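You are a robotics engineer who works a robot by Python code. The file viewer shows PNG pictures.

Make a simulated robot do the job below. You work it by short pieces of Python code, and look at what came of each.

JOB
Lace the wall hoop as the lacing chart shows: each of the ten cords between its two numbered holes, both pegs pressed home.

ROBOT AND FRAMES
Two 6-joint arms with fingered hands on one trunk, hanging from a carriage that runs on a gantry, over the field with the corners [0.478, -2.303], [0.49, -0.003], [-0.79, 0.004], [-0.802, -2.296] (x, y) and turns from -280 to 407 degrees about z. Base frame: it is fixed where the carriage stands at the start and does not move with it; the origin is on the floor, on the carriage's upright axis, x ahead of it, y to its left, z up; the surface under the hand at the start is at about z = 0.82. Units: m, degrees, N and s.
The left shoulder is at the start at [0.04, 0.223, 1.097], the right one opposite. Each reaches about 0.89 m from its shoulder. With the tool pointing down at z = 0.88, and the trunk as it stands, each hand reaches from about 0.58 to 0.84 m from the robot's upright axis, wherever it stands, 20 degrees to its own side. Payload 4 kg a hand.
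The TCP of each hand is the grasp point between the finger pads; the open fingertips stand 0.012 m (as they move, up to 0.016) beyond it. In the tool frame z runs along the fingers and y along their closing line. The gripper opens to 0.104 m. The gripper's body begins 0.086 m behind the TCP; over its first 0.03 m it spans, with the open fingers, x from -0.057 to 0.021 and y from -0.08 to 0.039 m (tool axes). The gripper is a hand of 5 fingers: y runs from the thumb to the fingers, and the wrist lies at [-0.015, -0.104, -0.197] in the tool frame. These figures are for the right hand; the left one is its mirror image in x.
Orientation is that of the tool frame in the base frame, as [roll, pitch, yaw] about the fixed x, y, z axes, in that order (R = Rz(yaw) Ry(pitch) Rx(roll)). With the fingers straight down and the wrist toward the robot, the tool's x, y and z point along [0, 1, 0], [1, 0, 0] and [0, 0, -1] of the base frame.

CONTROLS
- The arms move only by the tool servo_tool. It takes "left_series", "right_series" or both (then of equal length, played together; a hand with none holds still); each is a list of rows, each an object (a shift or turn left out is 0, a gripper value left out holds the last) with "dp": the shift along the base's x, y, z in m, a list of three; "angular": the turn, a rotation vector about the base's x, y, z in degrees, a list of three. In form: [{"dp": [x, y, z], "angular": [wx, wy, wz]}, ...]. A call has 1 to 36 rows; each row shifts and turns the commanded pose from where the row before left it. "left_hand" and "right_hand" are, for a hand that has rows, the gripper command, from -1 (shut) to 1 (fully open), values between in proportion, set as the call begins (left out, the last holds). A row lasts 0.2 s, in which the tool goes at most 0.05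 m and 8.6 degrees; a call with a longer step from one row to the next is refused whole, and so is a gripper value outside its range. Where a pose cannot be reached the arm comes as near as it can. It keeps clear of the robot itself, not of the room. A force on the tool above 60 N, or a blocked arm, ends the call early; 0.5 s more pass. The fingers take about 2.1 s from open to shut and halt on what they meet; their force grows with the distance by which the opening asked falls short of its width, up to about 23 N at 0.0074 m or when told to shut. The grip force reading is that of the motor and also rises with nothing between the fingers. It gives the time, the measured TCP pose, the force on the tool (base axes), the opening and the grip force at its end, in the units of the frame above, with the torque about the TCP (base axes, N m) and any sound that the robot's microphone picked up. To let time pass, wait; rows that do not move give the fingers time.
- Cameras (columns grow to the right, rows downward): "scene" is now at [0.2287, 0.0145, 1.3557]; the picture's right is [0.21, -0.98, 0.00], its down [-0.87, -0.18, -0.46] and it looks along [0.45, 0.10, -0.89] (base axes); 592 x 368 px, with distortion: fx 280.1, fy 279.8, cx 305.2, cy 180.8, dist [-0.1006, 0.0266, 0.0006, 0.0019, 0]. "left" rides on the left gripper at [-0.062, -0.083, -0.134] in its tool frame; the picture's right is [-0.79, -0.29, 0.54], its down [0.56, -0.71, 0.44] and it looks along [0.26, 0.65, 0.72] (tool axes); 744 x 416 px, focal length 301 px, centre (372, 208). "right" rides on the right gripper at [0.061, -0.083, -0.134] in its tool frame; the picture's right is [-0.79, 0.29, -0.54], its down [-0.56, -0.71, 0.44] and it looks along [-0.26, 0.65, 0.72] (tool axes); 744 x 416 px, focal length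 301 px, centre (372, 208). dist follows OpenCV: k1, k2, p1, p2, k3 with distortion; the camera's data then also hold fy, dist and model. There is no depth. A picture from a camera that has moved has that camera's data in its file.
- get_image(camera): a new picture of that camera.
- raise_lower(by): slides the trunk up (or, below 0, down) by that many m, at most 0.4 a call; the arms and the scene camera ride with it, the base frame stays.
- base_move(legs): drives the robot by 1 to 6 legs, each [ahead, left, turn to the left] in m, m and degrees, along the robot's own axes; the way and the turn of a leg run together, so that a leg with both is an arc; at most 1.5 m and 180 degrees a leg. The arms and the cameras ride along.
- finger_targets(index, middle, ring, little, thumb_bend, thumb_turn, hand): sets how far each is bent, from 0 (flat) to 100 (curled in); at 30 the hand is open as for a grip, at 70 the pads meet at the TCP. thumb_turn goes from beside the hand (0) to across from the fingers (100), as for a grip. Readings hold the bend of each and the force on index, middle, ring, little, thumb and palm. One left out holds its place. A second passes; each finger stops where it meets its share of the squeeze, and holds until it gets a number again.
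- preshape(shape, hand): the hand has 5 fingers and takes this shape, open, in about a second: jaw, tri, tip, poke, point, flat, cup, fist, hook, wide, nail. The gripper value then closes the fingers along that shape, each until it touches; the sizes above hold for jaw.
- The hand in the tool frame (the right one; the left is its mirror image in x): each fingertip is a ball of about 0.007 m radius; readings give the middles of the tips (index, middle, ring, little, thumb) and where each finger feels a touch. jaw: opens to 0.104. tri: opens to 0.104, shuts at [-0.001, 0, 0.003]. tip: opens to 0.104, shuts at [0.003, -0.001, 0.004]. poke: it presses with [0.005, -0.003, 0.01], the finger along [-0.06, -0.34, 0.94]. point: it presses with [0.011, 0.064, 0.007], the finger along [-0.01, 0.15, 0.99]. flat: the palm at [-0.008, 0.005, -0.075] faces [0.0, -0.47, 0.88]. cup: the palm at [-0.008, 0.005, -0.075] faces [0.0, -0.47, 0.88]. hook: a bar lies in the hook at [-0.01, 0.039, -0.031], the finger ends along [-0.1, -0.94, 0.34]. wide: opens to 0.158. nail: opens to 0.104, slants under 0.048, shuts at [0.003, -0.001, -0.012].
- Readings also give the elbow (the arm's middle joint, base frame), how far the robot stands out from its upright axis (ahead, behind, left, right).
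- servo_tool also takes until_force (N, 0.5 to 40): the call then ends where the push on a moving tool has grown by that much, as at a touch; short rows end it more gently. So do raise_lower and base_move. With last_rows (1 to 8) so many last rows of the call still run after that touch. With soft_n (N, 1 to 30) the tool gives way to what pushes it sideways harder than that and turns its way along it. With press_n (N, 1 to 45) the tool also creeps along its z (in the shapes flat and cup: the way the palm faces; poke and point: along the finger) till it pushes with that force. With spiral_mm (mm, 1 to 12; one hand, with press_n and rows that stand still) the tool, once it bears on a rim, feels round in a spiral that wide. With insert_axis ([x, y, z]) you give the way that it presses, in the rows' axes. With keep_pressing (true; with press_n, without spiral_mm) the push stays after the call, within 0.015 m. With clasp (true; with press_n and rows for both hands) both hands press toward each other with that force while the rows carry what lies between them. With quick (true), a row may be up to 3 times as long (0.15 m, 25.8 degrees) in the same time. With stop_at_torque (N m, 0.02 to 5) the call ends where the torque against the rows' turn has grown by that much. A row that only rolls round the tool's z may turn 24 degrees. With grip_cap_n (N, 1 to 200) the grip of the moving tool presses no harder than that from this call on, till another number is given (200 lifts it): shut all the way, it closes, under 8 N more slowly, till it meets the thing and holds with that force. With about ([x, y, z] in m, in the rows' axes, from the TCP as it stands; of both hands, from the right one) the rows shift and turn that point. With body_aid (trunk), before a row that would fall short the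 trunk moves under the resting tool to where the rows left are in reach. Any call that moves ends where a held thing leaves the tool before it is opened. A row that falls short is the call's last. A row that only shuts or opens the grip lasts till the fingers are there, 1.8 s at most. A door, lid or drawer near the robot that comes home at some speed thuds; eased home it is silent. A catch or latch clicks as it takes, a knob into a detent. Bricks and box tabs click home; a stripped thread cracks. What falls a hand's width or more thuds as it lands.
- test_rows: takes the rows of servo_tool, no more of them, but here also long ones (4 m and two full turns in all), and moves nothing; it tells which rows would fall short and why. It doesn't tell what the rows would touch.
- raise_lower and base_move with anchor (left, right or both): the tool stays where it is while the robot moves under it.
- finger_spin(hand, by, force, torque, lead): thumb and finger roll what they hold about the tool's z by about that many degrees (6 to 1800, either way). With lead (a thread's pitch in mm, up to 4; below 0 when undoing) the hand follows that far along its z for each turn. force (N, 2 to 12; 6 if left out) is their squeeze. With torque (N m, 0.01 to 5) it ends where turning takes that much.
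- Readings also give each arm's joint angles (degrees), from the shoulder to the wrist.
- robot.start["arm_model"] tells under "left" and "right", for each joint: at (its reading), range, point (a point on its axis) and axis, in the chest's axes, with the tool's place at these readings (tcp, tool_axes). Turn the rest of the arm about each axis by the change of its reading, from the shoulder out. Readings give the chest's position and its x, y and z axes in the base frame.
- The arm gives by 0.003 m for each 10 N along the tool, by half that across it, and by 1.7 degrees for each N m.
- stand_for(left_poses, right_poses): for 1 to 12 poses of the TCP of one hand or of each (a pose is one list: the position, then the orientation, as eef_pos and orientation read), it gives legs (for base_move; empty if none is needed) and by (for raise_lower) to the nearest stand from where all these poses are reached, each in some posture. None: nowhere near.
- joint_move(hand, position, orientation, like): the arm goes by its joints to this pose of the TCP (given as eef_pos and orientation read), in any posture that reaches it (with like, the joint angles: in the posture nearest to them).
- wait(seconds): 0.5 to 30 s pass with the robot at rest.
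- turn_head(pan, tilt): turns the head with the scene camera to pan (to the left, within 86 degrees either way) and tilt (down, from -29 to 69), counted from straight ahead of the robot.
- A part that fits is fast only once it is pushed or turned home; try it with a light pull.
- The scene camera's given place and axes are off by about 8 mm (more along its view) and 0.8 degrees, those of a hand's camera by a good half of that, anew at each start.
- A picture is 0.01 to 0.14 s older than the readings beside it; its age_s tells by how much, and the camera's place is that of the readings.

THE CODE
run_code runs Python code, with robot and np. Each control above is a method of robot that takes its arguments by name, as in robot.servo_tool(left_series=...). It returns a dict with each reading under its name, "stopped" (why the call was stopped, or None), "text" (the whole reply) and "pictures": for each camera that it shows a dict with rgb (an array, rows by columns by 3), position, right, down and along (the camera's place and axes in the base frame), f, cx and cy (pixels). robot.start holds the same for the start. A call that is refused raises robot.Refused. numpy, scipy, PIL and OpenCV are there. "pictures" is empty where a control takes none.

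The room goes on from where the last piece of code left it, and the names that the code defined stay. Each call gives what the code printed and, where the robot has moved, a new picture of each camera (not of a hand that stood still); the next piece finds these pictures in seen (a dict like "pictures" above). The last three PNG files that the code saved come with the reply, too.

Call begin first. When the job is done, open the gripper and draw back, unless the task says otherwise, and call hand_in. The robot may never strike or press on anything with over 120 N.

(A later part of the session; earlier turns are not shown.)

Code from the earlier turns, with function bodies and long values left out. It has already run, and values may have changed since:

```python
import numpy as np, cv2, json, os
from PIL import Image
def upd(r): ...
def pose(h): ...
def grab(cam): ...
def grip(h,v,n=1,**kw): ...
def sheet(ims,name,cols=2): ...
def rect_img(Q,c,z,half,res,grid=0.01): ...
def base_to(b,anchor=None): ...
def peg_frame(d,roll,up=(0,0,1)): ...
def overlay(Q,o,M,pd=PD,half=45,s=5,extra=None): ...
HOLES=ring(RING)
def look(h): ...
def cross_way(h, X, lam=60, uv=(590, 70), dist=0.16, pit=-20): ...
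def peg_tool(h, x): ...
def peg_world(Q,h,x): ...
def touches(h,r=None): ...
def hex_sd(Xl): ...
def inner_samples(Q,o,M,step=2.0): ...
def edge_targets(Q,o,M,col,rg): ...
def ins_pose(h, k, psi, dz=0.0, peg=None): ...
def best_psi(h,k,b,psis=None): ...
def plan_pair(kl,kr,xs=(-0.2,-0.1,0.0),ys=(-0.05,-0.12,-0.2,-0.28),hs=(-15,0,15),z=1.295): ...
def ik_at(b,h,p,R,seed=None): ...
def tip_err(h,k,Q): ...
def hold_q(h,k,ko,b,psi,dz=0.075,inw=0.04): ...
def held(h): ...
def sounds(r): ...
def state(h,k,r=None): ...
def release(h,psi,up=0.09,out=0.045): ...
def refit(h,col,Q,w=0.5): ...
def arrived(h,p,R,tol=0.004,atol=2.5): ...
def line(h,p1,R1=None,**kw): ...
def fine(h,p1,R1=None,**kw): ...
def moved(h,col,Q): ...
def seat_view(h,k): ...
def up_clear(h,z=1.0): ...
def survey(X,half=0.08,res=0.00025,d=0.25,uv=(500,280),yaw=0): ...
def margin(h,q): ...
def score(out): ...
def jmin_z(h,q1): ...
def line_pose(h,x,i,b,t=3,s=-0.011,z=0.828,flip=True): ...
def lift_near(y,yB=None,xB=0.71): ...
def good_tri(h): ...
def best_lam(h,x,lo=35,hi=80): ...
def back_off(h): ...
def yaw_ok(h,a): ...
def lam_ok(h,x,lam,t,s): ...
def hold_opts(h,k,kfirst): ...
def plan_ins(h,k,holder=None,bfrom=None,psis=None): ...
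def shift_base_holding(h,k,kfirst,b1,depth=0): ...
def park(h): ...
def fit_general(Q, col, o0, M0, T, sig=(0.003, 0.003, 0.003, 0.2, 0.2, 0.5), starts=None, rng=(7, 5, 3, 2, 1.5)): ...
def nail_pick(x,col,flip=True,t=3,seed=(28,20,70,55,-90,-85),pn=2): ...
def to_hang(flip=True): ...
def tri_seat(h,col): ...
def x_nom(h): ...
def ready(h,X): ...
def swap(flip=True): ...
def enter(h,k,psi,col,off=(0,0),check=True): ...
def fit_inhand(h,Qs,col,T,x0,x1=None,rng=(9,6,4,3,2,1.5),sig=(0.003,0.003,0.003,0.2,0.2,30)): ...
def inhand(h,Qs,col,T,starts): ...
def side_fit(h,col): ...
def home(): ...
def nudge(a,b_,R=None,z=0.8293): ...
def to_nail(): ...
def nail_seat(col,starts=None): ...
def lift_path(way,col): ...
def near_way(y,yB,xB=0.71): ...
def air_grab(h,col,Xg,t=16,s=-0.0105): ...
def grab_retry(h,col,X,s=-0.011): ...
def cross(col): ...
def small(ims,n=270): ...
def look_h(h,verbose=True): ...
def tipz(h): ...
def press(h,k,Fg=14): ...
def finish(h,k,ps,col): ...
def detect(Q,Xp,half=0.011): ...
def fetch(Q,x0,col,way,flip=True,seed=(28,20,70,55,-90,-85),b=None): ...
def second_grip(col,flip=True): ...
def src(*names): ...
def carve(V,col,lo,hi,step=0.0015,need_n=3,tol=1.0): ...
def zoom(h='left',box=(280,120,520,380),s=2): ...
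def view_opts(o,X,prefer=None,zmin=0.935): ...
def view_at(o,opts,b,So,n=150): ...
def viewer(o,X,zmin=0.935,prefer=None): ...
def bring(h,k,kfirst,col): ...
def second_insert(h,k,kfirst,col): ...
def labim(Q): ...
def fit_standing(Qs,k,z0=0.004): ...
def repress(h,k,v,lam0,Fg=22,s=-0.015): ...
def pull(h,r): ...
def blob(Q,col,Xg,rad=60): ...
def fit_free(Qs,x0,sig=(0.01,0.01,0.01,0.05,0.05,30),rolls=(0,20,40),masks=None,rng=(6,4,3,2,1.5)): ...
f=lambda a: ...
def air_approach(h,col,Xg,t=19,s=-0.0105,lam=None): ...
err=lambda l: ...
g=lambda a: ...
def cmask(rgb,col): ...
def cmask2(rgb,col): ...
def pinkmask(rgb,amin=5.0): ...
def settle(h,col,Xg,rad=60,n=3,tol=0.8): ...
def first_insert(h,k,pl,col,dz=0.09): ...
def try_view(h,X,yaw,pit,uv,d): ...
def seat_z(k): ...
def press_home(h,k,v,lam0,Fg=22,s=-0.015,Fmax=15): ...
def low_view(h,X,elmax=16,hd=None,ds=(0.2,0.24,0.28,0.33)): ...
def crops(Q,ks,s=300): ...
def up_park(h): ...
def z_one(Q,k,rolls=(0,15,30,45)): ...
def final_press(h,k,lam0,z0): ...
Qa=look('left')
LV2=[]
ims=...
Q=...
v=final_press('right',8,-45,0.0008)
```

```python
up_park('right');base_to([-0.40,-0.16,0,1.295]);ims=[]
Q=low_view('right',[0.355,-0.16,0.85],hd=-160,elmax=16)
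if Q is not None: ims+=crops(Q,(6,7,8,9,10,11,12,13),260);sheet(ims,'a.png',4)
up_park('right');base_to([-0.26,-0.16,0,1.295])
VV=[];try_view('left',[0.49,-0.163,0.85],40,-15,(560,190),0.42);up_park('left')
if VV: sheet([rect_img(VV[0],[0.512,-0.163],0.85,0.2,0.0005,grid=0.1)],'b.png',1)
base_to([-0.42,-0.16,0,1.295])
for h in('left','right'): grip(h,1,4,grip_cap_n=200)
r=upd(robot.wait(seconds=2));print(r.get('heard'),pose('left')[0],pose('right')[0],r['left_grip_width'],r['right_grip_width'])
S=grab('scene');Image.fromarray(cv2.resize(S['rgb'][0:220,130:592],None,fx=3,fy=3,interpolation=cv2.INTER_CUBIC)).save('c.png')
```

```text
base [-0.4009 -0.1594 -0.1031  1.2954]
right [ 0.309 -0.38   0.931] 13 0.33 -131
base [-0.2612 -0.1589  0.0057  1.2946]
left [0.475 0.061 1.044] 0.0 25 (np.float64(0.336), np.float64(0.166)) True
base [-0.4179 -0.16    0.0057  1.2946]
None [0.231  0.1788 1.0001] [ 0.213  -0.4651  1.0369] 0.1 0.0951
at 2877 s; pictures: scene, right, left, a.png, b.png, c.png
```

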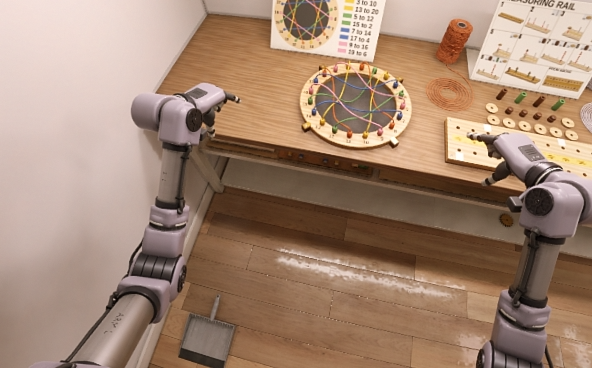

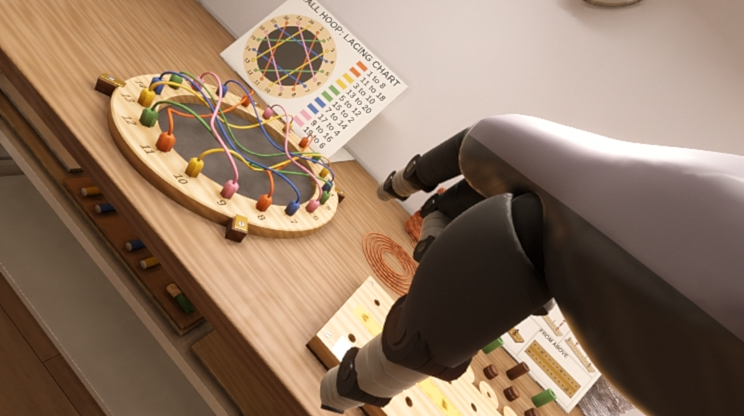

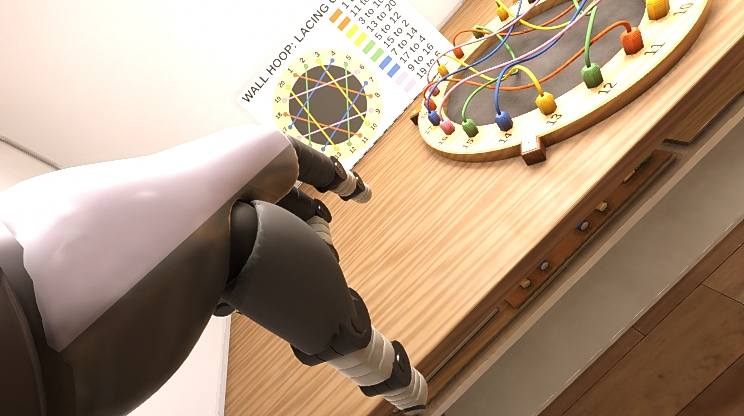

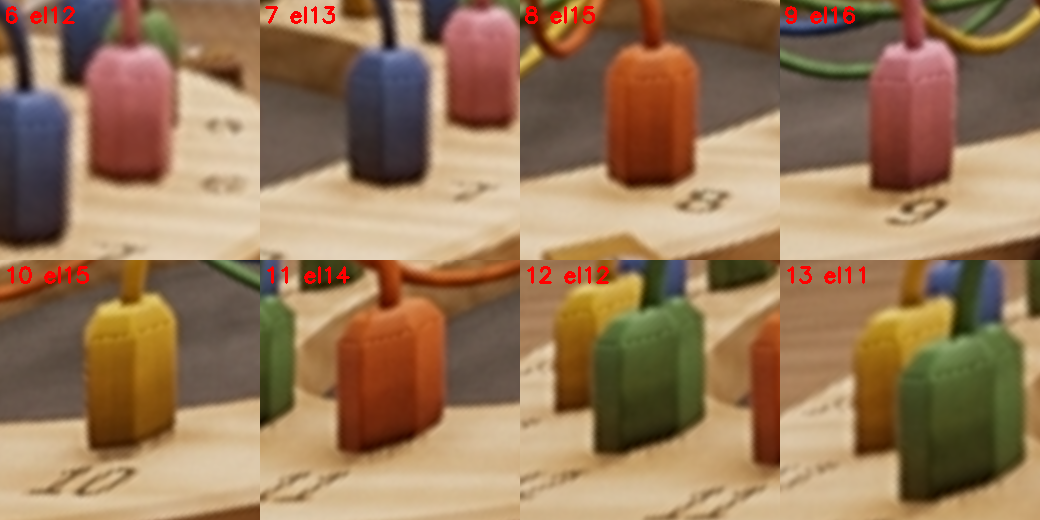

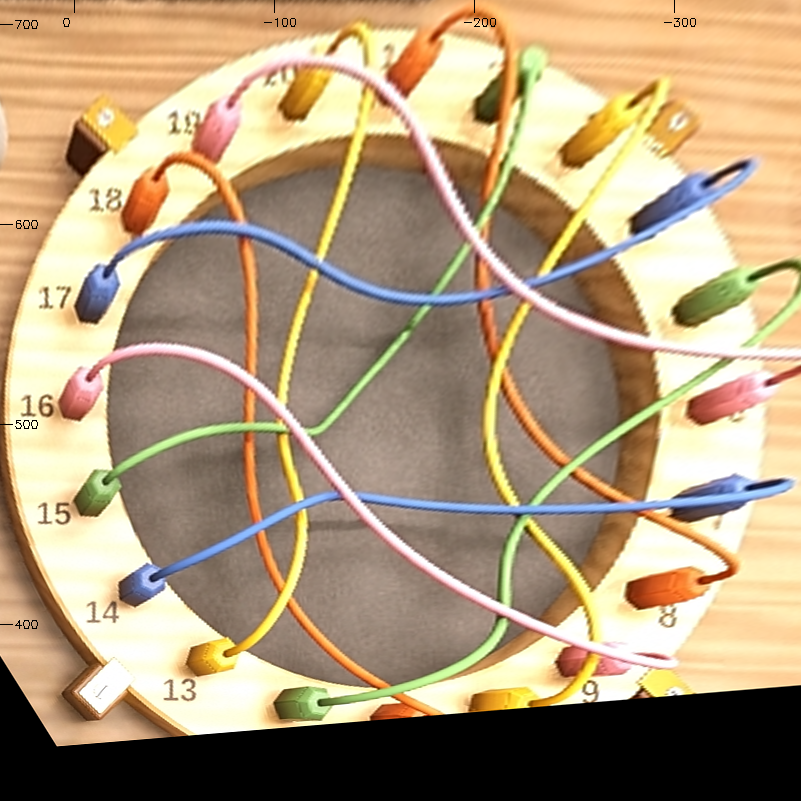

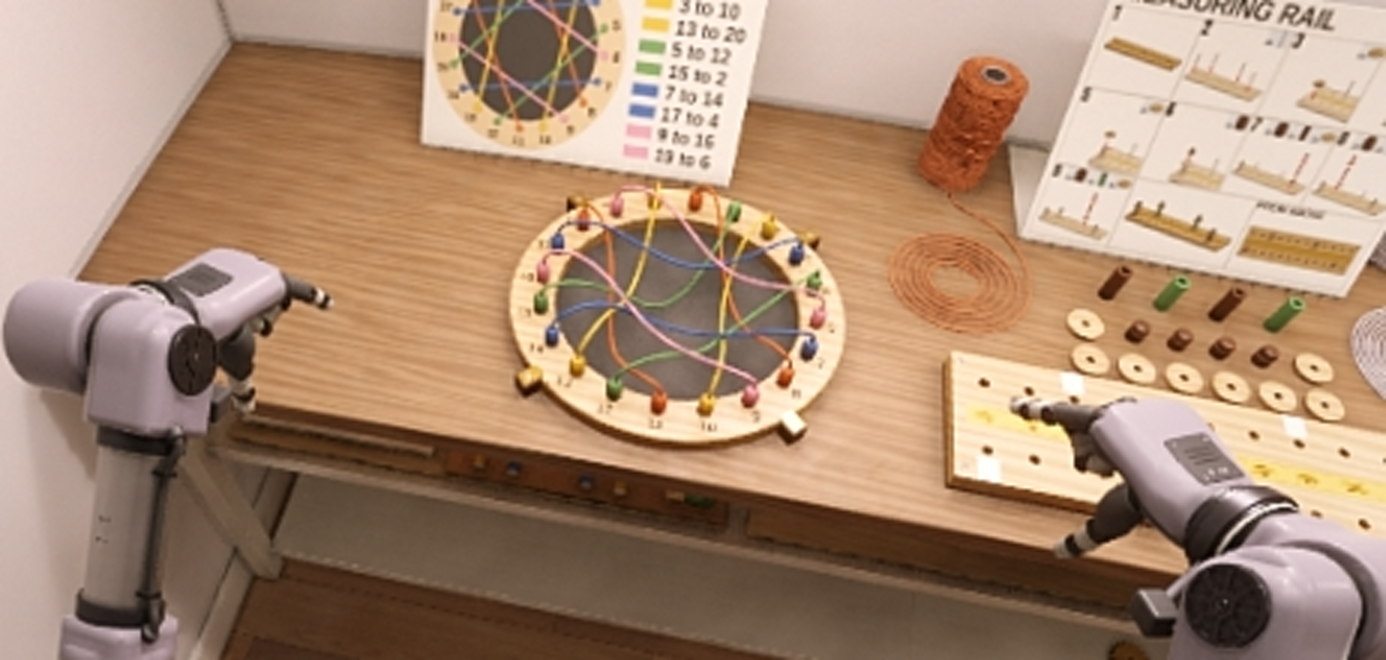

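Request:
hand_in()

```text
Handed in.
```

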